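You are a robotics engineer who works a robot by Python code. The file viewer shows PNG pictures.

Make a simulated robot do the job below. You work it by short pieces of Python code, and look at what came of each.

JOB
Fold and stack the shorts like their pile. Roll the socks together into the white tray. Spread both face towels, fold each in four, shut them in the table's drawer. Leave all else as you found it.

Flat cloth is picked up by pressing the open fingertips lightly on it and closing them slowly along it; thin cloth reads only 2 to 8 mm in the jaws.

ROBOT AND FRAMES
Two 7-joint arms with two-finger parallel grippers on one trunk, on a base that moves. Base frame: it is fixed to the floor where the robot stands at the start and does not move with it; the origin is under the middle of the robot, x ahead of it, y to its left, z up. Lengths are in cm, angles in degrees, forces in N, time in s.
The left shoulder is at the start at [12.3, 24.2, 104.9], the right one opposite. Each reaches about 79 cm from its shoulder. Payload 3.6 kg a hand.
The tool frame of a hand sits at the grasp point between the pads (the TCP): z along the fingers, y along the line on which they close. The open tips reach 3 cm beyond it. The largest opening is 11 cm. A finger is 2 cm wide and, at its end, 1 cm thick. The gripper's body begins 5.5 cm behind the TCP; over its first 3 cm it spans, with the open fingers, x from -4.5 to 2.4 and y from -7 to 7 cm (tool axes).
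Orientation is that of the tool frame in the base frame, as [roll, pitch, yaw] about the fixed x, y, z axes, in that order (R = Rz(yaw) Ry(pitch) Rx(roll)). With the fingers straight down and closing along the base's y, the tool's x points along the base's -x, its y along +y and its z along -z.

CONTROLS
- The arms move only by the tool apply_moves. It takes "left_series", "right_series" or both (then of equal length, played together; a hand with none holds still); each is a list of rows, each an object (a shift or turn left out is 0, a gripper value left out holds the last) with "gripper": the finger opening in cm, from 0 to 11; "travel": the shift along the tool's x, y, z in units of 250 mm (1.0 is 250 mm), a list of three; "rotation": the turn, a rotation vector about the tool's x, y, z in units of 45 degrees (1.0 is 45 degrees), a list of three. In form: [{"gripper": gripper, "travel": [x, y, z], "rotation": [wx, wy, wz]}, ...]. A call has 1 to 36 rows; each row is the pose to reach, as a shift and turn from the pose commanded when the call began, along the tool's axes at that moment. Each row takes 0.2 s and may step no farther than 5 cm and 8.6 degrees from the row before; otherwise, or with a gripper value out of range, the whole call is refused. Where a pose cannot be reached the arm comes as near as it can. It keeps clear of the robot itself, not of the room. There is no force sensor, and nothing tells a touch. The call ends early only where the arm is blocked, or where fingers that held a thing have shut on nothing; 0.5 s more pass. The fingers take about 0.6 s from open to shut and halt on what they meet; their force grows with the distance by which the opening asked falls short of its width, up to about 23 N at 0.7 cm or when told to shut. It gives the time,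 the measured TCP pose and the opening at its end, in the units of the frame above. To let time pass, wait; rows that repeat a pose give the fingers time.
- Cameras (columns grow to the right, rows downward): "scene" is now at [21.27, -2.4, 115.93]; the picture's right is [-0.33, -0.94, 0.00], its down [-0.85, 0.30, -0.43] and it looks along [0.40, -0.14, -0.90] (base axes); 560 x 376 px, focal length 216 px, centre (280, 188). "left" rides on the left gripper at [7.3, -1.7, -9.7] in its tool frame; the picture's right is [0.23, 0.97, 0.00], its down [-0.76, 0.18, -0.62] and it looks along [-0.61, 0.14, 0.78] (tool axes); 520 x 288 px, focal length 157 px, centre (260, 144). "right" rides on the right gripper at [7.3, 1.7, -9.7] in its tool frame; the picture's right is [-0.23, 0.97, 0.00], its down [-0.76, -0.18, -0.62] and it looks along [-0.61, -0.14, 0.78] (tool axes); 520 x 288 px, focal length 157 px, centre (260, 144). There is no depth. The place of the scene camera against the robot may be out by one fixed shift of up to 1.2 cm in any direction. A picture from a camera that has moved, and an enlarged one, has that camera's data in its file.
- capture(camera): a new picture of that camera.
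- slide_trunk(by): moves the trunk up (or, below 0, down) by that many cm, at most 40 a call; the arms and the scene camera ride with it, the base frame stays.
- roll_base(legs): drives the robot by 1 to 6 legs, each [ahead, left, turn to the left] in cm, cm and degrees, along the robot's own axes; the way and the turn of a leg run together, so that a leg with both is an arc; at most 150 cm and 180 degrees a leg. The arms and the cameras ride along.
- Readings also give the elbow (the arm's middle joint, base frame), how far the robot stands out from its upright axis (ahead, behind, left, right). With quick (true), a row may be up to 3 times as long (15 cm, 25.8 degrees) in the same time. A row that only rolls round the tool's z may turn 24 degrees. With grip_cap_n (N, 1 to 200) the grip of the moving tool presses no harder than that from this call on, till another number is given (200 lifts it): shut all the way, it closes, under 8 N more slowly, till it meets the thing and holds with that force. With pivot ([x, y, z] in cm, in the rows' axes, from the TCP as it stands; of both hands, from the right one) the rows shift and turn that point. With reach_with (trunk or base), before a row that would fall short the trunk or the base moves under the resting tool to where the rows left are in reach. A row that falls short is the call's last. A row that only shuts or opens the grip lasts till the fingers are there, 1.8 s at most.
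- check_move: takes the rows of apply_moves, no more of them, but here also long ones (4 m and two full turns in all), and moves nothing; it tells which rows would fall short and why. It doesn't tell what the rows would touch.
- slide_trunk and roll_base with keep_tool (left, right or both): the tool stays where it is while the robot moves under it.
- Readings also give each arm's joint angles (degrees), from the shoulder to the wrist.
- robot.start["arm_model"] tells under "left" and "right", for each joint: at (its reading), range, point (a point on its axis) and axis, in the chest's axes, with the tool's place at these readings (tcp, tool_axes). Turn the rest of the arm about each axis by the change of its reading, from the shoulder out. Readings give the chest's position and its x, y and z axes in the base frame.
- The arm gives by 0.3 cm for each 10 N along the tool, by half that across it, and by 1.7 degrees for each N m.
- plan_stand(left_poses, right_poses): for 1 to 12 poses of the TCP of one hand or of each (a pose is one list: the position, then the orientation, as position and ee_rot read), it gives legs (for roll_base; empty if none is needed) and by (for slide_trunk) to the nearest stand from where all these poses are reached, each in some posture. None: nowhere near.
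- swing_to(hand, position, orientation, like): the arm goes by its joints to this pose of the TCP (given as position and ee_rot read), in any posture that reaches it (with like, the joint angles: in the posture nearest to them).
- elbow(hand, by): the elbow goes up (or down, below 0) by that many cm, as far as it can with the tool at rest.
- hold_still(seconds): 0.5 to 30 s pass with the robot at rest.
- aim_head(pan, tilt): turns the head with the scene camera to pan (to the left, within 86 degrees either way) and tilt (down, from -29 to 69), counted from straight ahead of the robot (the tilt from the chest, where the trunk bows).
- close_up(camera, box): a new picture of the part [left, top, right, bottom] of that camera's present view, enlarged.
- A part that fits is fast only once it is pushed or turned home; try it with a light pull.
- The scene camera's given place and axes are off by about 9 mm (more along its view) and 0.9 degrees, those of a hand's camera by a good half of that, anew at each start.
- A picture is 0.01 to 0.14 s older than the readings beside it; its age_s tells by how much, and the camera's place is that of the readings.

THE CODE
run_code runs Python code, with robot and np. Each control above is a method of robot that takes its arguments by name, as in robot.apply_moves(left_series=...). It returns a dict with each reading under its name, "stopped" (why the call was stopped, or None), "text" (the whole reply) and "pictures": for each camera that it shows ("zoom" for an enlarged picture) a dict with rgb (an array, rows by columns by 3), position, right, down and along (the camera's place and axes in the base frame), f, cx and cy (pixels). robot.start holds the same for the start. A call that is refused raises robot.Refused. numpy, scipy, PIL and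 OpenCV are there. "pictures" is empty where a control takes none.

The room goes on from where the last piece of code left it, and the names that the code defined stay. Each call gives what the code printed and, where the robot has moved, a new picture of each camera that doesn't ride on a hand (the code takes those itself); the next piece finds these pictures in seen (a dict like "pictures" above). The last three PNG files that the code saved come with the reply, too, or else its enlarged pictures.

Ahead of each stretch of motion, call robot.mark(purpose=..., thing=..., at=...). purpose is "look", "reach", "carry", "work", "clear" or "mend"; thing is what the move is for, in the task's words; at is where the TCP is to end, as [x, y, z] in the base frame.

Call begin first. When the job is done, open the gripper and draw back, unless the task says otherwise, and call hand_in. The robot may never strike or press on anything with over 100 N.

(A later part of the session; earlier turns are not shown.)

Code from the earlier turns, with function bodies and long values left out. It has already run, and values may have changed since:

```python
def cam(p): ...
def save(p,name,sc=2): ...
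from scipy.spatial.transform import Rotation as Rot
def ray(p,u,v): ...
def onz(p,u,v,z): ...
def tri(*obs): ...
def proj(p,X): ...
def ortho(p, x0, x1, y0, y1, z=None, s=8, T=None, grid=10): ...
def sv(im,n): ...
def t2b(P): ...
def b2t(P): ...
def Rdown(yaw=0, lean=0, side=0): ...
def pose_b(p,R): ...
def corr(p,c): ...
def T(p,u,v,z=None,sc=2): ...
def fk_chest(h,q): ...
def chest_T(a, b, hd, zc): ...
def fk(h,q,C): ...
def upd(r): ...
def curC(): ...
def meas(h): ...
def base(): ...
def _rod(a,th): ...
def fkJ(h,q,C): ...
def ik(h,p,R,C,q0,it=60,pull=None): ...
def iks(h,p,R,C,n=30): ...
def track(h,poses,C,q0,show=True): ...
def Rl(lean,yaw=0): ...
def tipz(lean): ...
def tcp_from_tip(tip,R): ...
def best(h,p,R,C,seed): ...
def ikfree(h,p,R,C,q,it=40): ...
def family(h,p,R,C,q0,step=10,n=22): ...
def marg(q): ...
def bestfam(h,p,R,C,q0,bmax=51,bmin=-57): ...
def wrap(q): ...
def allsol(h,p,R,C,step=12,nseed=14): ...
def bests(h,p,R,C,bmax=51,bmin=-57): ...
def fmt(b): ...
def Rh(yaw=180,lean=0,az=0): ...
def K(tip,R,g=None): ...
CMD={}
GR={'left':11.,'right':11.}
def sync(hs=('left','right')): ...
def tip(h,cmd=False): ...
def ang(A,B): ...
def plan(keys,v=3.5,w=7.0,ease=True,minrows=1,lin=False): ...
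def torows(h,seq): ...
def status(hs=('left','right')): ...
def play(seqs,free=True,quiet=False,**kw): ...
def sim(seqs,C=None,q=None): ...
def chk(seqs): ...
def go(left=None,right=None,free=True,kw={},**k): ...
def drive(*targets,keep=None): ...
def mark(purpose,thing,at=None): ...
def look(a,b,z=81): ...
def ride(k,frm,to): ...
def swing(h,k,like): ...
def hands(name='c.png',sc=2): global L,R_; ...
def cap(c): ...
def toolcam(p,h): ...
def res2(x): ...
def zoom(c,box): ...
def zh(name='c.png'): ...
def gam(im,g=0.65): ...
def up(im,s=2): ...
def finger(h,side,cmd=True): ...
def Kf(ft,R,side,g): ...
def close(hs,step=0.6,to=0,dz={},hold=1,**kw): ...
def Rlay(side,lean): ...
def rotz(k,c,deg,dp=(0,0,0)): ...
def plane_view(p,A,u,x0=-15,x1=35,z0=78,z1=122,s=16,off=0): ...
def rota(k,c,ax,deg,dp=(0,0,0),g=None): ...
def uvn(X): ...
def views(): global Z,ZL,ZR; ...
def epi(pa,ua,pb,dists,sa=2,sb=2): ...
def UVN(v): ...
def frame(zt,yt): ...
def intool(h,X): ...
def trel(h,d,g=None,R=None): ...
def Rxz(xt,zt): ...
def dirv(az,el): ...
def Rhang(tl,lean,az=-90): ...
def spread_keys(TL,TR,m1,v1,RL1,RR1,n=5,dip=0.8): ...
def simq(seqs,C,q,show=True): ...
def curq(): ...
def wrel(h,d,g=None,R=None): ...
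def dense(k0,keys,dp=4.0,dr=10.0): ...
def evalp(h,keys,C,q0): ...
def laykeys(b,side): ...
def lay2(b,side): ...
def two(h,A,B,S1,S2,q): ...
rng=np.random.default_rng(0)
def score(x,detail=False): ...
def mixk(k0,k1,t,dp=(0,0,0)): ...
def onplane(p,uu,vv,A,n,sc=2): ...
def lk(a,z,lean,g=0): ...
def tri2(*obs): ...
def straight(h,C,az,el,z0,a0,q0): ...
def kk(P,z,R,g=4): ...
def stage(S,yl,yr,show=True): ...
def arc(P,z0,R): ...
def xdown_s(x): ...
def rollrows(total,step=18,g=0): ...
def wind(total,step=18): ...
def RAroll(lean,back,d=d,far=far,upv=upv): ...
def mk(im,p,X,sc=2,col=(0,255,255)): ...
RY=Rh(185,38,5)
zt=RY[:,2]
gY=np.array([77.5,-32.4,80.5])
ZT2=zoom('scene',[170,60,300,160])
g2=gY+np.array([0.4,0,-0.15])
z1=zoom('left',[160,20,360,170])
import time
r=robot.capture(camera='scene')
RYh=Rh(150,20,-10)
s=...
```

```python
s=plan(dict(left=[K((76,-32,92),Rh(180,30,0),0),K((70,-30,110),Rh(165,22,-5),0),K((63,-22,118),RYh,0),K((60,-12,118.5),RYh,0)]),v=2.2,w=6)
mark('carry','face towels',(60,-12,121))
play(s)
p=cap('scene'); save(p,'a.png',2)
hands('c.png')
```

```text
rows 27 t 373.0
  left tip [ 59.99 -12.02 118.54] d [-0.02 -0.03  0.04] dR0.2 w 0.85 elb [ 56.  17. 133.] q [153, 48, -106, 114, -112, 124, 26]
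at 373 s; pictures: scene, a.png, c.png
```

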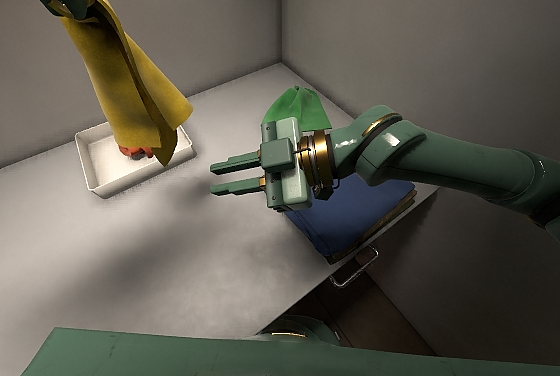

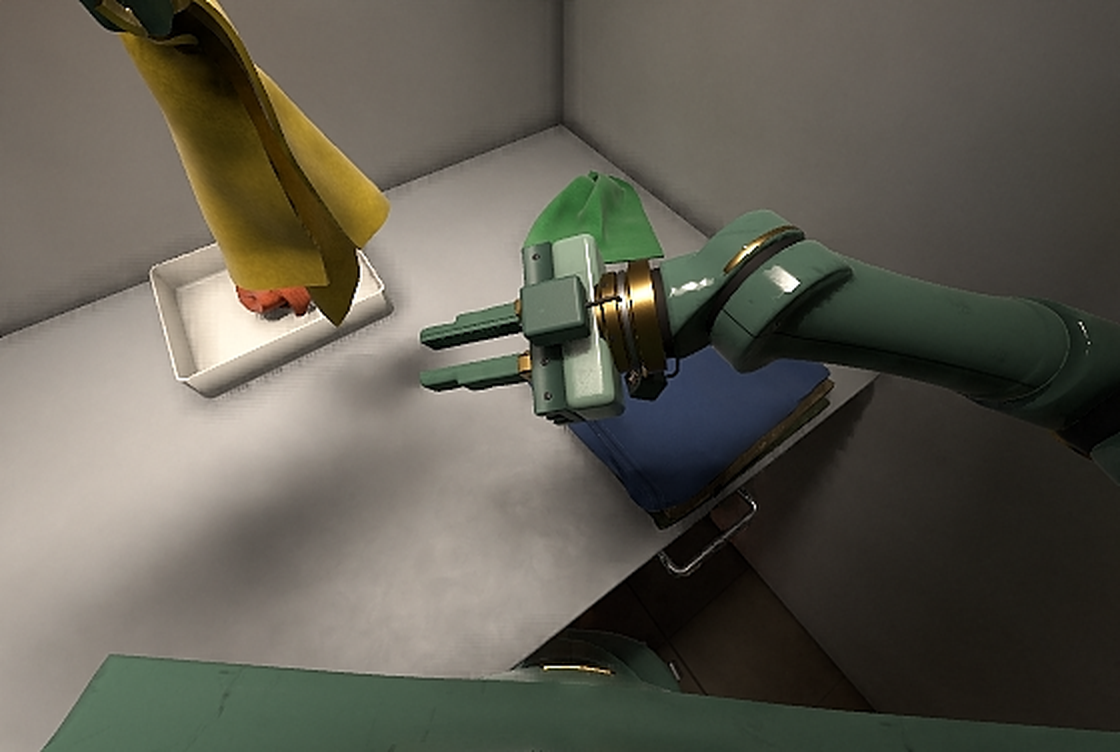

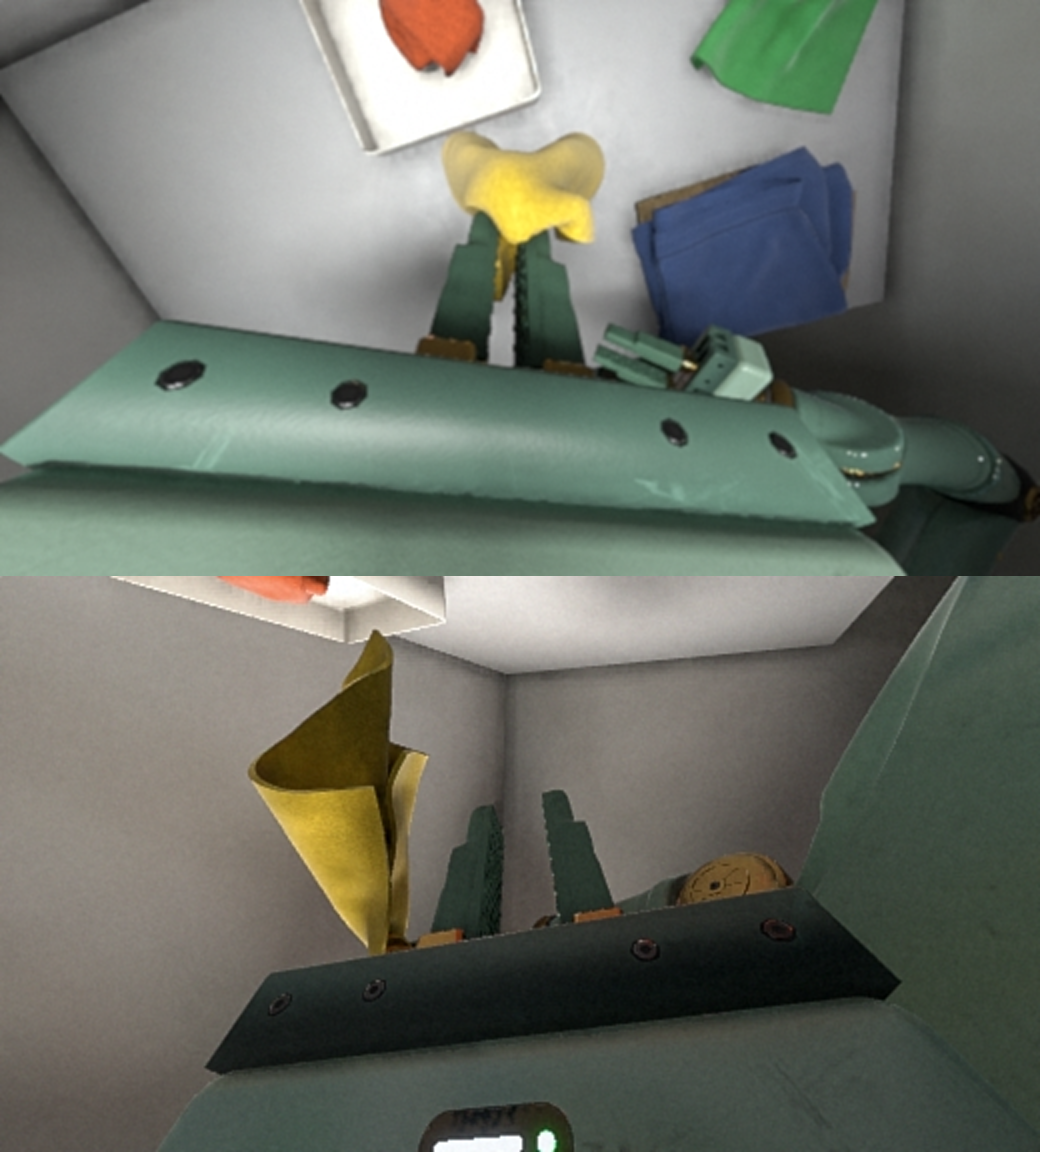

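```python
ZS=zoom('scene',[20,0,240,175]); sv(gam(up(ZS['rgb'],2),0.6),'a.png')
ZR=zoom('right',[100,15,260,200]); sv(gam(up(ZR['rgb'],2),0.7),'b.png')
ZL=zoom('left',[200,50,320,140]); save(ZL,'c.png',2)
```

```text
at 376 s; pictures: a.png, b.png, c.png
```

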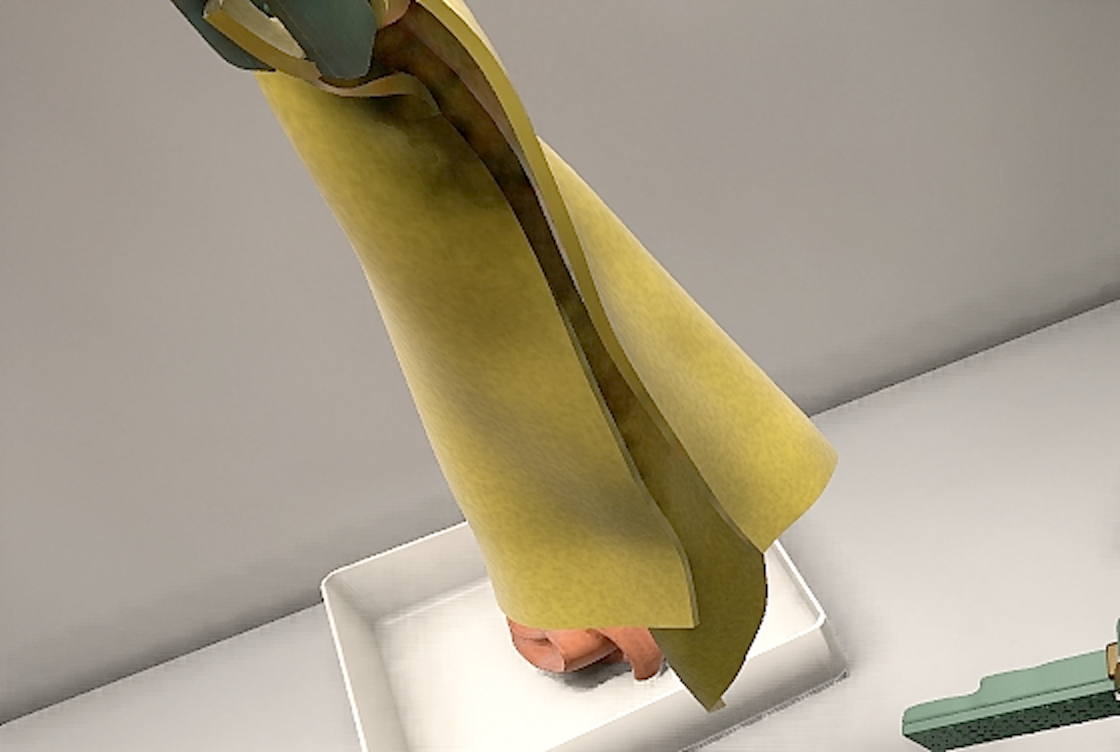

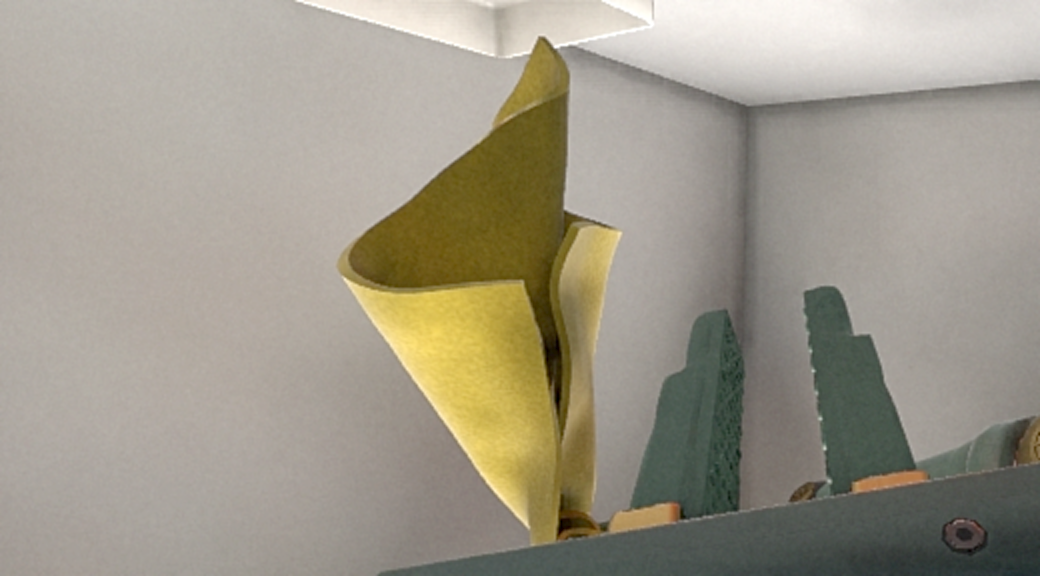

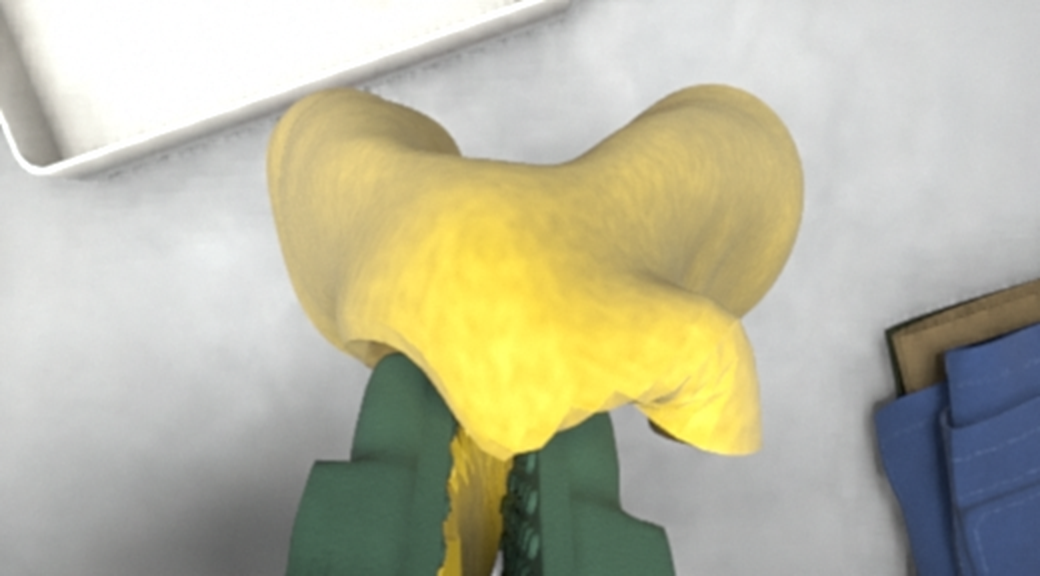

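```python
CR=tri2((ZS,765,550),(ZR,522,282)); CL=tri2((ZS,696,627),(ZR,620,232)); CB=tri2((ZS,712,708),(ZR,542,38))
print('CR',CR,'CL',CL,'CB',CB)
def epi(p1,u1,v1,p2,pts):
    out=[]
    for (u2,v2) in pts:
        X,e=tri2((p1,u1,v1),(p2,u2,v2)); out.append((float(e.max()),np.round(X,1),(u2,v2)))
    return min(out,key=lambda x:x[0])
edgeR=[(u_,v_) for u_,v_ in zip(np.linspace(522,350,40),np.interp(np.linspace(522,350,40),[350,400,450,522],[280,290,287,282]))]
for uv in [(790,528),(815,502),(832,475)]: print('R bottom edge',epi(ZS,*uv,ZR,edgeR))
edgeU=[(np.interp(v_,[282,330,400,470,530],[522,533,550,558,556]),v_) for v_ in np.linspace(282,530,60)]
for uv in [(730,505),(690,450),(630,370),(560,220)]: print('R side edge',epi(ZS,*uv,ZR,edgeU))
print(tip('left'))
```

```text
CR (array([ 57.29, -16.06, 102.55]), array([0.11, 0.11])) CL (array([ 56.23, -12.07, 100.79]), array([0.68, 0.68])) CB (array([ 61.87, -10.53,  91.86]), array([0.07, 0.07]))
R bottom edge (0.01, array([ 58. , -17.4, 102.6]), (np.float64(477.8974358974359), np.float64(285.06267806267806)))
R bottom edge (0.02, array([ 58.8, -18.8, 102.7]), (np.float64(433.7948717948718), np.float64(287.9723076923077)))
R bottom edge (0.02, array([ 60. , -20. , 102.7]), (np.float64(385.28205128205127), np.float64(287.05641025641023)))
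R side edge (0.01, array([ 57.1, -15.8, 105.1]), (np.float64(535.6343825665859), np.float64(340.8474576271187)))
R side edge (0.01, array([ 57.1, -15.5, 107.6]), (np.float64(547.8842615012106), np.float64(391.2881355932203)))
R side edge (0.03, array([ 57.7, -15.1, 110.3]), (np.float64(554.2886198547216), np.float64(437.52542372881356)))
R side edge (0.03, array([ 57.7, -15.5, 114.7]), (np.float64(556.4203389830509), np.float64(517.3898305084746)))
[ 59.99 -12.02 118.54]
at 376 s; pictures: none, as the robot has not moved
```

```python
ZS=zoom('scene',[20,0,240,175]); ZR=zoom('right',[100,15,260,200])
ZR2=zoom('right',[175,70,235,130]); sv(gam(up(ZR2['rgb'],2),0.7),'b.png'); sv(gam(up(ZS['rgb'],2),0.6),'a.png')
print('CL',tri2((ZS,694,627),(ZR,578,224)))
edgeL=[(u_,np.interp(u_,[578,620],[224,232])) for u_ in np.linspace(578,620,30)]
for uv in [(660,628),(620,628),(570,628),(520,624)]: print('L bottom edge',epi(ZS,*uv,ZR,edgeL))
edgeU=[(np.interp(v_,[224,260,300,350,430],[578,560,556,565,563]),v_) for v_ in np.linspace(224,430,60)]
for uv in [(690,580),(672,530),(630,465),(570,330)]: print('L side edge',epi(ZS,*uv,ZR,edgeU))
print(b2t(np.array(ZR['position'])), meas('right'))
```

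```text
CL (array([ 57.91, -12.35, 100.14]), array([0.03, 0.03]))
L bottom edge (0.01, array([ 58.4, -11.2, 100.3]), (np.float64(591.0344827586207), np.float64(226.48275862068965)))
L bottom edge (0.0, array([ 59.2,  -9.9, 100.4]), (np.float64(602.6206896551724), np.float64(228.6896551724138)))
L bottom edge (0.01, array([ 60.1,  -8.3, 100.6]), (np.float64(614.2068965517242), np.float64(230.89655172413794)))
L bottom edge (0.03, array([ 61.4,  -6.7, 100.7]), (np.float64(620.0), np.float64(232.0)))
L side edge (0.02, array([ 58.5, -13.1, 101.8]), (np.float64(560.542372881356), np.float64(258.91525423728814)))
L side edge (0.01, array([ 58.5, -13.6, 104.1]), (np.float64(557.4033898305084), np.float64(307.79661016949154)))
L side edge (0.03, array([ 58.5, -13.5, 106.9]), (np.float64(564.6584745762711), np.float64(363.66101694915255)))
L side edge (0.36, array([ 59.2, -13.9, 111. ]), (np.float64(563.0), np.float64(430.0)))
[ 36.96 -28.41  99.35] (array([ 42.7 , -18.84, 103.35]), array([[ 0.07, -0.84,  0.54],
       [-0.4 ,  0.47,  0.79],
       [-0.91, -0.27, -0.3 ]]))
at 377 s; pictures: b.png, a.png
```

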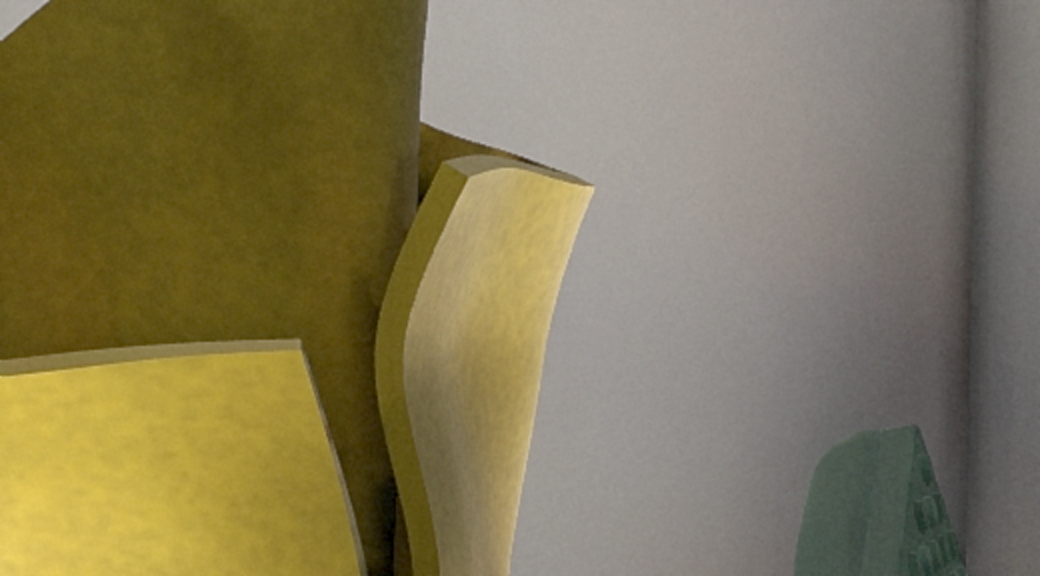

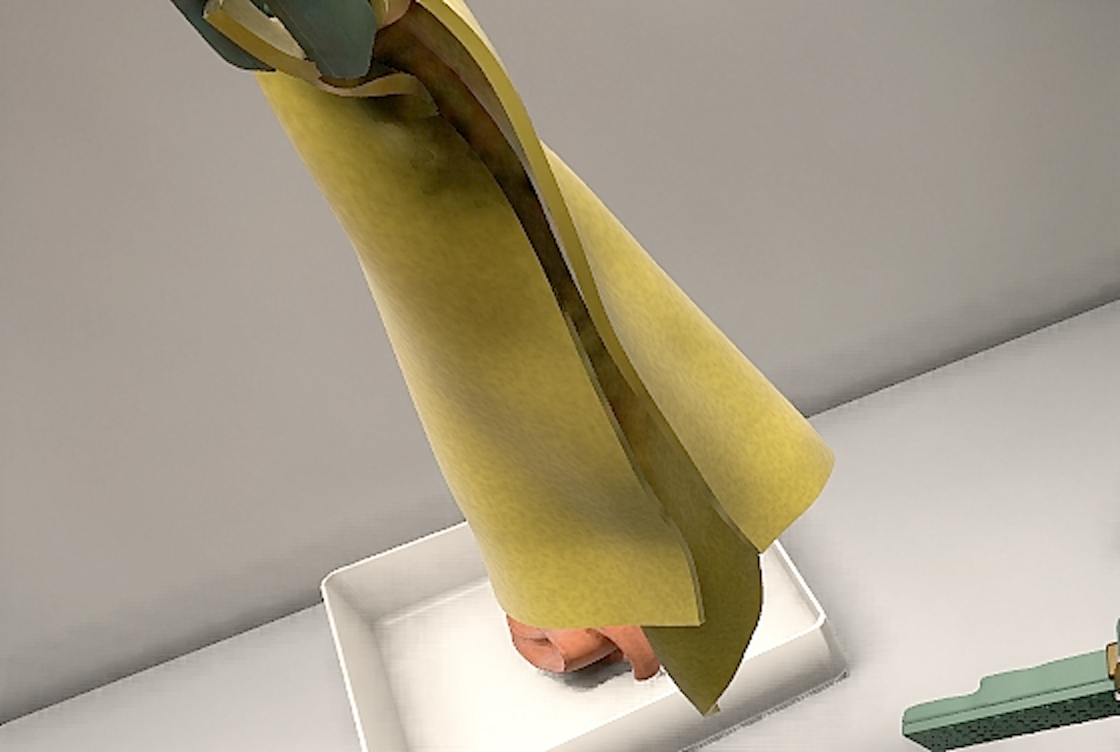

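```python
def Ry(a): return Rot.from_euler('y',-a,degrees=True).as_matrix()
def Rz(a): return Rot.from_euler('z',a,degrees=True).as_matrix()
def RLh(lean,inw=0): return Ry(lean)@Rh(270,inw,-90)   # left: camera outside, tips inward by inw
def RRh(lean,inw=0): return Ry(lean)@Rh(90,inw,90)
def spread(TL,TR,RL0,RR0,mid,vec,RL1,RR1,n=5):
    m0=(TL+TR)/2; v0=TR-TL; ax=np.cross(v0,vec); an=np.arctan2(np.linalg.norm(ax),v0@vec); ax/=np.linalg.norm(ax)
    out=dict(left=[],right=[])
    for t in np.arange(1,n+1)/n:
        v=Rot.from_rotvec(ax*an*t).apply(v0); v*= (np.linalg.norm(v0)*(1-t)+np.linalg.norm(vec)*t-1.0*np.sin(np.pi*t))/np.linalg.norm(v0)
        m=m0+(np.asarray(mid,float)-m0)*t
        for h,sg,A_,B_ in (('left',-1,RL0,RL1),('right',1,RR0,RR1)):
            rv=Rot.from_matrix(A_.T@B_).as_rotvec()
            out[h].append(K(m+sg*v/2,A_@Rot.from_rotvec(rv*t).as_matrix(),0))
    return out
def laytowel(bc,hw,R,sg): return [K((a_,bc+sg*hw,z_),R(l_),0) for a_,z_,l_ in [(54,102.5,25),(43,93,45),(31,82.2,70),(24,84,70)]]
q0=curq()
def tryS(S,bc,phi,pos,show=True):
    C=chest_T(*S,115.6); hd=S[2]
    yawadd=hd+phi+35
    RL0=Rz(yawadd)@Rh(150,10,-10); TL=np.array([pos[0],pos[1],118.5]); TR=TL+Rz(yawadd)@np.array([-1.3,-6.5,-14.7])
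    RR0=Rxz([0,0,-1],dirv(hd+phi,0))
    sp=spread(TL,TR,RL0,RR0,(54,bc,106),np.array([0,-19,0.]),RLh(20),RRh(20))
    eL=evalp('left',[K(TL,RL0,0)]+sp['left']+laytowel(bc,9.5,RLh,1),C,q0['left'])
    eR=evalp('right',[K(TR-8*RR0[:,2],RR0,0),K(TR,RR0,0)]+sp['right']+laytowel(bc,9.5,RRh,-1),C,q0['right'])
    sc=min(eL['marg'],eR['marg'],2*(57-eL['bmax']),2*(eR['bmin']+63),20)-10*max(eL['err'],eR['err'])
    if show: print(np.round(S),round(phi),np.round(pos),'sc%.0f'%sc,'L err%.1f m%.0f b%.0f'%(eL['err'],eL['marg'],eL['bmax']),np.round(eL['q']),'R err%.1f m%.0f z%.0f'%(eR['err'],eR['marg'],eR['zmin']),np.round(eR['q']))
    return sc
lo=np.array([-22,-5,-15,10,42,0]); hi=np.array([0,22,35,70,62,32]); t0=time.time()
f_=lambda x,show=False: tryS(tuple(x[:3]),20,x[3],x[4:],show)
pop=[lo+(hi-lo)*rng.random(6) for _ in range(50)]; pop=[(f_(x),x) for x in pop]
while time.time()-t0<70:
    pop.sort(key=lambda r:-r[0]); pop=pop[:10]
    for i in range(12):
        x=np.clip(pop[rng.integers(6)][1]+(hi-lo)*0.12*rng.standard_normal(6),lo,hi); pop.append((f_(x),x))
pop.sort(key=lambda r:-r[0])
for sc,x in pop[:6]: f_(x,True)
```

```text
[-5. -5.  9.] 17 [44. 27.] sc-29 L err3.0 m1 b51 [ -38.   -6.   24.  141. -128.   43.   26.] R err0.0 m1 z87 [  28.  -14.  -98.   95.   14. -157.   61.]
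[-9. -5.  8.] 24 [43. 32.] sc-30 L err3.2 m2 b51 [ -25.  -18.   31.  139. -138.   61.   16.] R err0.0 m2 z88 [  37.  -13. -100.   95.   29. -162.   70.]
[-4. -5.  3.] 20 [42. 23.] sc-35 L err3.6 m3 b51 [ -39.  -20.   38.  141. -115.   54.    7.] R err0.0 m1 z86 [  28.  -17. -104.   92.   16. -157.   62.]
[-7. -3.  0.] 10 [47. 22.] sc-37 L err3.8 m2 b52 [ -44.  -12.   27.  142. -122.   37.   23.] R err0.6 m1 z87 [  38.  -15. -107.   96.   30. -160.   69.]
[-10.  -3.   1.] 34 [54. 20.] sc-39 L err4.0 m2 b51 [ -30.  -21.   35.  141. -132.   55.   16.] R err3.8 m1 z89 [  37.  -14. -101.   95.   15. -146.   54.]
[-6. -5.  9.] 26 [43. 32.] sc-39 L err4.1 m4 b51 [ -37.   -1.   22.  140. -132.   39.   34.] R err0.0 m2 z87 [  31.  -14.  -99.   95.   20. -160.   65.]
at 377 s; pictures: none, as the robot has not moved
```

```python
print(np.round(RLh(20),2),np.round(RRh(20),2))
qLn=np.array([110,25,-95,90,-120,100,100.]); qRn=np.array([100,20,-75,85,110,-110,-30.])
for S in [(-12,20,0),(-12,10,10),(-12,5,20),(-18,10,10),(-6,5,20),(-12,0,25)]:
    C=chest_T(*S,115.6)
    for nm,h,R,sg,qq in (('L270','left',RLh,1,qLn),('L90','left',lambda l:Ry(l)@Rh(90,0),1,np.r_[qLn[:6],-60]),('R90','right',RRh,-1,qRn)):
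        ks=laytowel(20,9.5,R,sg)
        e0=evalp(h,ks[:1],C,qq); e=evalp(h,ks[1:],C,e0['q'])
        print(S,nm,np.round(e0['q']),'err%.1f m%.0f b%.0f..%.0f z%.0f'%(e['err'],e['marg'],e['bmin'],e['bmax'],e['zmin']),np.round(e['q']))
```

```text
[[ 0.    0.94  0.34]
 [ 1.   -0.    0.  ]
 [ 0.    0.34 -0.94]] [[-0.   -0.94  0.34]
 [-1.    0.    0.  ]
 [-0.   -0.34 -0.94]]
(-12, 20, 0) L270 [ 110.   19.  -93.   75. -130.   95.  119.] err18.7 m6 b54..64 z111 [  99.   32. -108.  134. -158.   97.  152.]
(-12, 20, 0) L90 [ 112.   19.  -95.   75. -128.   93.  -60.] err13.4 m1 b32..57 z118 [ 122.  -20. -146.  135. -159.  102.   52.]
(-12, 20, 0) R90 [ 102.   19.  -79.   75.  101. -106.   -2.] err0.0 m10 b-18..-14 z92 [  50.   28. -113.  134.   20. -150.   67.]
(-12, 10, 10) L270 [ 109.   15.  -91.   66. -126.   90.  105.] err16.1 m4 b50..57 z115 [ 111.   33. -126.  133. -159.   78.  168.]
(-12, 10, 10) L90 [ 110.   15.  -94.   66. -123.   88.  -74.] err15.3 m1 b30..55 z116 [ 126.  -15. -146.  135. -158.   93.   45.]
(-12, 10, 10) R90 [ 104.   20.  -83.   78.  104. -109.   11.] err0.0 m5 b-18..-13 z87 [  34.   17.  -96.  125.   15. -156.   60.]
(-12, 5, 20) L270 [ 108.    1.  -89.   45. -121.   87.   90.] err14.6 m5 b44..59 z111 [  91.   52.  -98.  136. -159.   70.  142.]
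(-12, 5, 20) L90 [ 108.    1.  -92.   45. -119.   86.  -89.] err14.9 m6 b44..58 z114 [ 107.   45. -114.  136. -158.   69.  -26.]
(-12, 5, 20) R90 [ 106.   28.  -85.   84.  106. -112.   21.] err2.0 m1 b-18..7 z109 [  98.  -20. -140.  123.  124. -162.  158.]
(-18, 10, 10) L270 [ 107.   -1.  -90.   30. -121.   87.   87.] err14.7 m6 b45..62 z112 [  93.   54. -102.  134. -158.   68.  147.]
(-18, 10, 10) L90 [ 108.   -1.  -92.   30. -118.   86.  -93.] err13.7 m7 b45..53 z115 [ 121.   19. -134.  130. -157.   77.    8.]
(-18, 10, 10) R90 [ 103.   12.  -79.   56.   98. -104.   -5.] err0.0 m2 b-18..-14 z92 [  53.   18. -103.  122.   41. -162.   80.]
(-6, 5, 20) L270 [ 109.   14.  -90.   73. -125.   90.  104.] err16.0 m4 b49..60 z115 [ 109.   57. -133.  134. -160.   35.  167.]
(-6, 5, 20) L90 [ 110.   14.  -92.   73. -123.   88.  -75.] err16.7 m5 b49..55 z116 [ 112.   35. -124.  137. -159.   74.  -14.]
(-6, 5, 20) R90 [ 109.   31.  -89.   99.  111. -114.   34.] err7.4 m3 b-18..7 z112 [  97.  -20. -142.  128.  104. -144.  143.]
(-12, 0, 25) L270 [ 107.  -10.  -88.   23. -116.   85.   74.] err7.3 m1 b12..52 z86 [ -15.  -20.    3.  131. -163.   61.   20.]
(-12, 0, 25) L90 [ 108.  -10.  -90.   23. -114.   85. -106.] err21.7 m1 b11..55 z85 [ -15.  -22.    4.  131. -162.   62. -163.]
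(-12, 0, 25) R90 [ 106.   28.  -86.   82.  107. -113.   25.] err4.0 m6 b-18..2 z110 [  97.  -13. -134.  120.  114. -154.  143.]
at 377 s; pictures: none, as the robot has not moved
```

```python
def laytowel(bc,hw,R,sg,a0=33,lf=50): return [K((a_,bc+sg*hw,z_),R(l_),0) for a_,z_,l_ in [(a0+22,102.5,30),(a0+11,92.5,42),(a0,82.2,lf),(a0-4,86,lf-5)]]
for S in [(-18,20,0),(-18,12,10),(-16,6,20),(-14,12,0)]:
    C=chest_T(*S,115.6)
    for nm,h,R,sg,qs in (('L270','left',RLh,1,[qLn,np.array([70,15,-60,70,-130,70,90.]),np.array([40,5,-30,70,-150,70,80.])]),('R90','right',RRh,-1,[qRn,np.array([70,15,-50,70,120,-80,0.])])):
      for qq in qs:
        ks=laytowel(20,9.5,R,sg)
        q_=ik(h,ks[0][0],ks[0][1],C,qq)[0]; e=evalp(h,ks,C,q_)
        print(S,nm,np.round(q_),'err%.1f m%.0f b%.0f..%.0f z%.0f'%(e['err'],e['marg'],e['bmin'],e['bmax'],e['zmin']),np.round(e['q']))
```

```text
(-18, 20, 0) L270 [ 108.   11.  -91.   54. -130.   86.  111.] err6.0 m2 b47..56 z115 [ 106.   26. -117.  125. -162.   93.  170.]
(-18, 20, 0) L270 [ 100.   10.  -74.   54. -149.   96.  104.] err6.0 m2 b47..56 z112 [ 105.   26. -116.  125. -162.   94.  169.]
(-18, 20, 0) L270 [  95.    8.  -62.   54. -163.  103.   97.] err6.0 m1 b46..56 z111 [ 105.   26. -116.  125. -163.   94.  169.]
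(-18, 20, 0) R90 [100.  10. -75.  54.  89. -96. -18.] err0.0 m14 b-18..-7 z101 [  71.   32.  -91.  130.   56. -120.   44.]
(-18, 20, 0) R90 [ 98.   9. -70.  54.  86. -99. -18.] err0.0 m14 b-18..-7 z99 [  66.   32.  -86.  130.   55. -122.   40.]
(-18, 12, 10) L270 [ 106.   -0.  -89.   36. -125.   81.   95.] err6.0 m6 b40..56 z114 [ 106.   31. -117.  123. -158.   77.  163.]
(-18, 12, 10) L270 [ 101.   -1.  -72.   36. -143.   88.   90.] err5.8 m3 b39..57 z109 [  98.   35. -109.  123. -161.   81.  154.]
(-18, 12, 10) L270 [  96.   -3.  -55.   36. -161.   94.   85.] err5.8 m2 b38..58 z108 [  96.   36. -106.  123. -162.   82.  153.]
(-18, 12, 10) R90 [ 101.   17.  -78.   63.   91. -101.   -4.] err0.0 m16 b-18..-11 z102 [  75.   27.  -96.  128.   69. -135.   66.]
(-18, 12, 10) R90 [  98.   16.  -72.   63.   88. -105.   -4.] err0.0 m16 b-18..-11 z99 [  67.   27.  -88.  128.   67. -139.   62.]
(-16, 6, 20) L270 [ 106.  -13.  -86.   18. -119.   78.   80.] err4.7 m3 b32..53 z112 [ 112.   27. -125.  121. -158.   64.  169.]
(-16, 6, 20) L270 [ 103.  -12.  -72.   22. -136.   82.   80.] err22.5 m4 b29..30 z106 [  89.  -19.  -90.    7. -124.   94.   69.]
(-16, 6, 20) L270 [ 102.  -17.  -48.   13. -158.   83.   74.] err4.1 m2 b31..53 z107 [ 110.   28. -124.  122. -162.   67.  169.]
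(-16, 6, 20) R90 [ 102.   27.  -81.   77.   96. -107.   12.] err0.0 m15 b-18..-13 z104 [  82.   23. -104.  129.   88. -149.   94.]
(-16, 6, 20) R90 [  98.   27.  -74.   77.   93. -113.   12.] err0.0 m3 b-18..-15 z100 [  71.   24.  -94.  129.   90. -161.   94.]
(-14, 12, 0) L270 [ 108.   29.  -92.   77. -132.   88.  115.] err8.3 m7 b49..57 z115 [ 106.   44. -119.  132. -157.   85.  163.]
(-14, 12, 0) L270 [  97.   28.  -73.   77. -149.  101.  105.] err8.0 m3 b48..59 z111 [  97.   48. -109.  133. -161.   88.  155.]
(-14, 12, 0) L270 [  90.   25.  -60.   77. -163.  110.   96.] err8.0 m1 b47..60 z109 [  92.   50. -103.  133. -163.   90.  151.]
(-14, 12, 0) R90 [ 102.    4.  -79.   59.   92. -100.   -4.] err0.0 m18 b-18..-11 z102 [  77.   14. -100.  126.   71. -136.   67.]
(-14, 12, 0) R90 [  99.    3.  -74.   59.   89. -103.   -4.] err0.0 m18 b-18..-11 z100 [  70.   15.  -95.  126.   68. -140.   63.]
at 377 s; pictures: none, as the robot has not moved
```

```python
for S in [(-18,18,0),(-16,12,10),(-14,6,20)]:
    C=chest_T(*S,115.6)
    for inw in (25,40):
      for nm,R,qq in (('270',lambda l:Ry(l)@Rh(270,inw,-90),qLn),('90',lambda l:Ry(l)@Rh(90,inw,-90),np.r_[qLn[:6],-60])):
        ks=laytowel(20,9.5,R,1,a0=36,lf=48)
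        q_=ik('left',ks[0][0],ks[0][1],C,qq)[0]; e=evalp('left',ks,C,q_)
        print(S,inw,nm,np.round(q_),'err%.1f m%.0f b%.0f..%.0f z%.0f'%(e['err'],e['marg'],e['bmin'],e['bmax'],e['zmin']),np.round(e['q']))
    ks=laytowel(20,9.5,RLh,1,a0=33,lf=55)
    q_=ik('left',ks[0][0],ks[0][1],C,np.array([100,10,-80,54,50,-90,-69.]))[0]; e=evalp('left',ks,C,q_)
    print(S,'flipped',np.round(q_),'err%.1f m%.0f b%.0f..%.0f z%.0f'%(e['err'],e['marg'],e['bmin'],e['bmax'],e['zmin']),np.round(e['q']))
```

```text
(-18, 18, 0) 25 270 [ 100.   16.  -75.   43. -109.   74.   86.] err12.1 m2 b48..70 z91 [  69.   65.  -88.  127. -162.   49.  157.]
(-18, 18, 0) 25 90 [ 100.   17.  -78.   43. -107.   73.  -94.] err8.0 m2 b48..67 z92 [  37.   53.  -47.  127. -162.   68.  -51.]
(-18, 18, 0) 40 270 [ 96.  15. -68.  31. -95.  76.  65.] err0.0 m21 b48..67 z99 [  50.   57.  -64.  121. -143.   37.  130.]
(-18, 18, 0) 40 90 [  97.   16.  -70.   31.  -93.   75. -115.] err0.0 m20 b48..67 z100 [  51.   57.  -67.  121. -144.   36.  -48.]
(-18, 18, 0) flipped [  91.    9.  -55.   57.   78. -107.  -20.] err0.0 m11 b45..58 z94 [  46.   34.  -70.  133.   38. -119.   23.]
(-16, 12, 10) 25 270 [ 102.   -2.  -74.   15. -103.   78.   63.] err0.0 m4 b39..60 z94 [  43.   44.  -52.  123. -160.   66.  116.]
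(-16, 12, 10) 25 90 [ 103.   -1.  -76.   15. -101.   78. -116.] err0.0 m4 b39..60 z94 [  43.   44.  -53.  123. -159.   66.  -63.]
(-16, 12, 10) 40 270 [ 99.   4. -69.  18. -91.  79.  53.] err1.3 m16 b42..63 z100 [  57.   54.  -69.  115. -123.   35.  109.]
(-16, 12, 10) 40 90 [  98.    5.  -70.   21.  -91.   78. -125.] err1.4 m19 b43..63 z100 [  56.   54.  -69.  115. -123.   35.  -71.]
(-16, 12, 10) flipped [  93.    2.  -56.   50.   78. -101.  -30.] err0.0 m11 b41..56 z94 [  47.   36.  -70.  133.   35. -106.   11.]
(-14, 6, 20) 25 270 [102.  -3. -80.  23. -95.  72.  65.] err2.4 m18 b38..59 z102 [  74.   48.  -87.  116. -143.   43.  128.]
(-14, 6, 20) 25 90 [ 100.    0.  -74.   30. -104.   72. -111.] err2.7 m20 b40..58 z100 [  66.   47.  -77.  116. -143.   48.  -60.]
(-14, 6, 20) 40 270 [ 99.   1. -76.  22. -83.  74.  53.] err3.9 m20 b40..59 z100 [ 67.  49. -79. 106. -99.  34.  86.]
(-14, 6, 20) 40 90 [  95.    4.  -66.   32.  -95.   73. -120.] err4.4 m13 b38..57 z97 [  57.   47.  -65.  106. -106.   43.  -97.]
(-14, 6, 20) flipped [ 97.  -8. -57.  36.  78. -93. -44.] err0.0 m14 b36..53 z94 [ 48.  37. -68. 130.  35. -93.  -3.]
at 377 s; pictures: none, as the robot has not moved
```

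```python
qLf=np.array([140,30,-100,90,70,-120,-70.])
def tryS(S,bc,azR,pos,zt=117,show=True,ret=False):
    C=chest_T(*S,115.6)
    yawadd=azR+35
    RL0=Rz(yawadd)@Rh(150,20,-10); TL=np.array([pos[0],pos[1],zt]); TR=TL+Rz(yawadd)@np.array([-1.3,-6.5,-14.7])
    RR0=Rxz([0,0,-1],dirv(azR,0))
    sp=spread(TL,TR,RL0,RR0,(55,bc,105),np.array([0,-19,0.]),RLh(25),RRh(25))
    k0=K(TL,RL0,0); qL=ik('left',k0[0],k0[1],C,qLf)[0]
    eL=evalp('left',[k0]+sp['left']+laytowel(bc,9.5,RLh,1,34,55),C,qL)
    eR=evalp('right',[K(TR-8*RR0[:,2],RR0,0),K(TR,RR0,0)]+sp['right']+laytowel(bc,9.5,RRh,-1,34,55),C,q0['right'])
    sc=min(eL['marg'],eR['marg'],3*(56-eL['bmax']),2*(eR['bmin']+63),20)-10*max(eL['err'],eR['err'])
    if show: print(np.round(S),round(azR),np.round(pos),'sc%.0f'%sc,'L',np.round(qL),'err%.1f m%.0f b%.0f'%(eL['err'],eL['marg'],eL['bmax']),np.round(eL['q']),'R err%.1f m%.0f z%.0f'%(eR['err'],eR['marg'],eR['zmin']),np.round(eR['q']))
    return (sc,qL,k0) if ret else sc
lo=np.array([-22,-5,-5,45,38,0]); hi=np.array([-4,15,35,100,60,32]); t0=time.time()
f_=lambda x,show=False: tryS(tuple(x[:3]),18,x[3],x[4:],show=show)
pop=[lo+(hi-lo)*rng.random(6) for _ in range(50)]; pop=[(f_(x),x) for x in pop]
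while time.time()-t0<70:
    pop.sort(key=lambda r:-r[0]); pop=pop[:10]
    for i in range(12):
        x=np.clip(pop[rng.integers(6)][1]+(hi-lo)*0.12*rng.standard_normal(6),lo,hi); pop.append((f_(x),x))
pop.sort(key=lambda r:-r[0])
for sc,x in pop[:6]: f_(x,True)
```

```text
[-14.  -3.  17.] 52 [42. 26.] sc12 L [ 127.    1.  -97.   44.  147. -139.  -49.] err0.0 m14 b51 [  87.   54. -109.  130.   31.  -70.   16.] R err0.0 m13 z87 [  32.   -0.  -63.  114.   26. -144.   32.]
[-16.  -1.  13.] 45 [40. 25.] sc12 L [ 129.    6.  -98.   53.  147. -137.  -49.] err0.0 m14 b52 [  89.   53. -111.  130.   32.  -74.   22.] R err0.0 m13 z88 [  50.    7.  -76.  114.   52. -151.   54.]
[-13.  -3.  17.] 46 [40. 19.] sc12 L [ 131.    0.  -98.   55.  151. -136.  -44.] err0.0 m13 b51 [  85.   55. -107.  131.   30.  -71.   16.] R err0.0 m12 z86 [  33.   -0.  -65.  114.   29. -148.   36.]
[-16.  -3.  12.] 48 [41. 18.] sc12 L [ 130.    1. -100.   49.  152. -139.  -41.] err0.0 m12 b51 [  85.   59. -107.  131.   30.  -71.   17.] R err0.0 m12 z88 [  59.    4.  -84.  108.   60. -149.   62.]
[-17.   2.  10.] 58 [42. 25.] sc11 L [ 125.   -9.  -99.   21.  149. -146.  -45.] err0.0 m14 b52 [  98.   48. -121.  130.   33.  -77.   33.] R err0.0 m18 z93 [  77.   10.  -99.  114.   71. -139.   73.]
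[-13.  -5.  17.] 52 [41. 22.] sc11 L [ 130.    3. -100.   52.  151. -138.  -43.] err0.0 m13 b50 [  83.   59. -104.  131.   30.  -67.   11.] R err0.0 m11 z87 [  33.   -4.  -64.  110.   25. -145.   33.]
at 377 s; pictures: none, as the robot has not moved
```

```python
def tryS(S,bc,azR,pos,inw,zt=117,show=True):
    C=chest_T(*S,115.6)
    yawadd=azR+35
    RL0=Rz(yawadd)@Rh(150,20,-10); TL=np.array([pos[0],pos[1],zt]); TR=TL+Rz(yawadd)@np.array([-1.3,-6.5,-14.7])
    RR0=Rxz([0,0,-1],dirv(azR,0))
    RLi=lambda l: RLh(l,inw)
    sp=spread(TL,TR,RL0,RR0,(56,bc,105),np.array([0,-19,0.]),RLi(25),RRh(25))
    k0=K(TL,RL0,0)
    e0=evalp('left',[k0],C,q0['left'])
    eL=evalp('left',sp['left']+laytowel(bc,9.5,RLi,1,35,50),C,e0['q'])
    eR=evalp('right',[K(TR-8*RR0[:,2],RR0,0),K(TR,RR0,0)]+sp['right']+laytowel(bc,9.5,RRh,-1,35,52),C,q0['right'])
    sc=min(eL['marg'],e0['marg'],eR['marg'],3*(56-eL['bmax']),2*(eR['bmin']+63),20)-10*max(eL['err'],eR['err'],e0['err'])
    if show: print(np.round(S),round(azR),np.round(pos),round(inw),'sc%.0f'%sc,'L',np.round(e0['q']),'err%.1f m%.0f b%.0f'%(eL['err'],eL['marg'],eL['bmax']),np.round(eL['q']),'R err%.1f m%.0f z%.0f b%.0f'%(eR['err'],eR['marg'],eR['zmin'],eR['bmin']),np.round(eR['q']))
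    return sc
lo=np.array([-20,-20,-25,20,42,-18,25]); hi=np.array([0,5,20,90,62,10,45]); t0=time.time()
f_=lambda x,show=False: tryS(tuple(x[:3]),-9,x[3],x[4:6],x[6],show=show)
pop=[lo+(hi-lo)*rng.random(7) for _ in range(50)]; pop=[(f_(x),x) for x in pop]
while time.time()-t0<70:
    pop.sort(key=lambda r:-r[0]); pop=pop[:10]
    for i in range(12):
        x=np.clip(pop[rng.integers(6)][1]+(hi-lo)*0.12*rng.standard_normal(7),lo,hi); pop.append((f_(x),x))
pop.sort(key=lambda r:-r[0])
for sc,x in pop[:6]: f_(x,True)
```

```text
[-15. -19.   6.] 59 [45.  7.] 45 sc20 L [ 133.    5. -120.   42. -118.  133.   36.] err0.0 m25 b35 [  50.   65.  -67.  119. -103.   23.   95.] R err0.0 m20 z95 b-52 [  81.   17. -103.  124.   70. -133.   71.]
[-16. -13.  -0.] 69 [42.  4.] 45 sc19 L [ 136.    7. -120.   50. -118.  140.   52.] err0.0 m21 b38 [  39.   64.  -57.  123. -128.   27.  117.] R err0.0 m20 z98 b-51 [  98.   16. -118.  124.   64. -109.   66.]
[-17. -16.   2.] 54 [43.  4.] 45 sc19 L [ 135.    8. -118.   50. -117.  132.   42.] err0.0 m24 b36 [  46.   65.  -64.  120. -115.   24.  106.] R err0.0 m19 z93 b-52 [  82.   19. -103.  122.   63. -123.   59.]
[-16. -17.   5.] 67 [43.  1.] 44 sc19 L [ 134.   -4. -122.   37. -117.  140.   43.] err0.0 m24 b35 [  48.   64.  -65.  119. -112.   25.  103.] R err0.0 m20 z98 b-53 [ 100.   12. -120.  124.   71. -115.   77.]
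[-15. -18.   4.] 77 [43.  2.] 43 sc19 L [ 134.   -1. -125.   36. -118.  144.   47.] err0.0 m23 b35 [  46.   66.  -63.  121. -115.   25.  106.] R err0.0 m19 z98 b-53 [ 103.    7. -123.  123.   72. -111.   79.]
[-16. -16.   3.] 54 [42.  6.] 42 sc19 L [ 137.   13. -116.   59. -118.  132.   45.] err0.0 m22 b36 [  44.   64.  -61.  122. -127.   28.  116.] R err0.0 m19 z92 b-52 [  77.   20.  -98.  124.   63. -129.   59.]
at 377 s; pictures: none, as the robot has not moved
```

```python
ST2=(-14,-16,3); azR=62
TL=np.array([46,2,117.]); RL0=Rz(azR+35)@Rh(150,20,-10)
mark('carry','face towels',TL+np.array([0,0,3]))
drive(ST2)
upd(robot.aim_head(pan=10,tilt=36)); sync()
cR=TL+Rz(azR+35)@np.array([-2.7,-4.05,-16.0]); RR0=Rxz([0,0,-1],dirv(azR,0))
preR=cR+np.array([0,0,1.3])-7*dirv(azR,0)+1.3*dirv(azR-90,0)
print(cR,preR)
s=plan(dict(left=[K(TL,RL0,0)],right=[K(preR,RR0,4.5)]),v=2.0,w=5); sim(s); chk(s)
```

```text
base [-14.2  -16.23   2.9 ] None [48.0, 32.0, 52.0, 44.0]
[ 50.35  -0.19 101.  ] [ 48.21  -6.98 102.3 ]
   left 0 [ 28.  10. 121.] [ 152.   47. -106.  113. -113.  123.   27.] err0.0 elb [  7.  30. 133.]
   left 2 [ 30.   9. 121.] [ 150.   42. -107.  107. -114.  124.   33.] err0.0 elb [  9.  28. 134.]
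   left 5 [ 34.   7. 121.] [ 146.   33. -108.   96. -115.  125.   40.] err0.0 elb [ 12.  24. 134.]
   left 7 [ 37.   6. 121.] [ 144.   27. -110.   88. -116.  127.   44.] err0.0 elb [ 14.  21. 134.]
   left 10 [ 41.   4. 120.] [ 140.   17. -112.   72. -117.  130.   46.] err0.0 elb [ 17.  16. 134.]
   left 12 [ 43.   2. 120.] [ 137.    9. -115.   58. -117.  133.   46.] err0.0 elb [ 18.  12. 133.]
   left 15 [ 46.   1. 120.] [ 133.   -2. -122.   35. -117.  139.   39.] err0.0 elb [ 20.   6. 131.]
   left max elbow b 30 min 6, minz 131 maxerr 0.0 minmarg 18
   right 0 [ 20.  -5. 103.] [ 71.  30. -73. 127.  83. -38. -10.] err0.0 elb [ 21. -52. 102.]
   right 2 [ 24.  -6. 103.] [ 69.  32. -71. 124.  84. -34. -12.] err0.0 elb [ 20. -52. 102.]
   right 5 [ 29.  -7. 103.] [ 67.  32. -69. 117.  84. -28. -16.] err0.0 elb [ 20. -53. 101.]
   right 7 [ 33.  -7. 103.] [ 65.  32. -67. 112.  85. -25. -18.] err0.0 elb [ 20. -53. 100.]
   right 10 [ 39.  -8. 103.] [ 64.  30. -64. 104.  85. -20. -20.] err0.0 elb [ 20. -52.  99.]
   right 12 [ 43.  -9. 102.] [ 64.  28. -63.  98.  85. -16. -21.] err0.0 elb [ 20. -51.  99.]
   right 15 [ 47. -10. 102.] [ 64.  25. -61.  91.  86. -13. -22.] err0.0 elb [ 20. -49.  99.]
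   right max elbow b -49 min -53, minz 99 maxerr 0.0 minmarg 17
every row is in reach
at 381 s; pictures: scene
```

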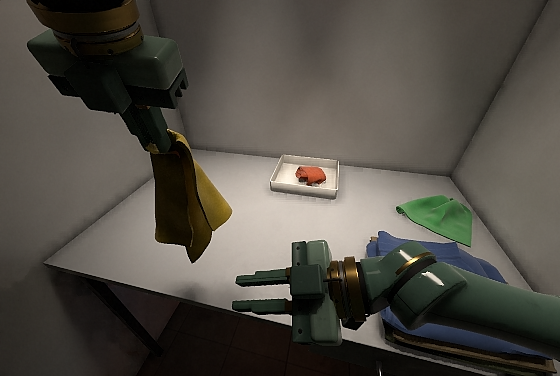

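```python
mark('reach','face towels',preR)
play(s)
upd(robot.hold_still(seconds=1.0)); sync()
p=cap('scene'); save(p,'c.png',2)
ZS=zoom('scene',[170,70,350,240]); sv(gam(up(ZS['rgb'],2),0.6),'a.png')
ZR=zoom('right',[160,0,360,180]); sv(gam(up(ZR['rgb'],2),0.7),'b.png')
```

```text
rows 16 t 384.6
  left tip [ 46.04   1.98 117.07] d [ 0.04 -0.01  0.07] dR0.3 w 0.85 elb [ 20.   6. 131.] q [133, -2, -122, 35, -117, 138, 38]
  right tip [ 48.19  -7.05 102.35] d [-0.02 -0.07  0.04] dR0.2 w 4.56 elb [ 20. -49.  99.] q [64, 25, -61, 91, 84, -12, -21]
at 386 s; pictures: scene, c.png, a.png, b.png
```

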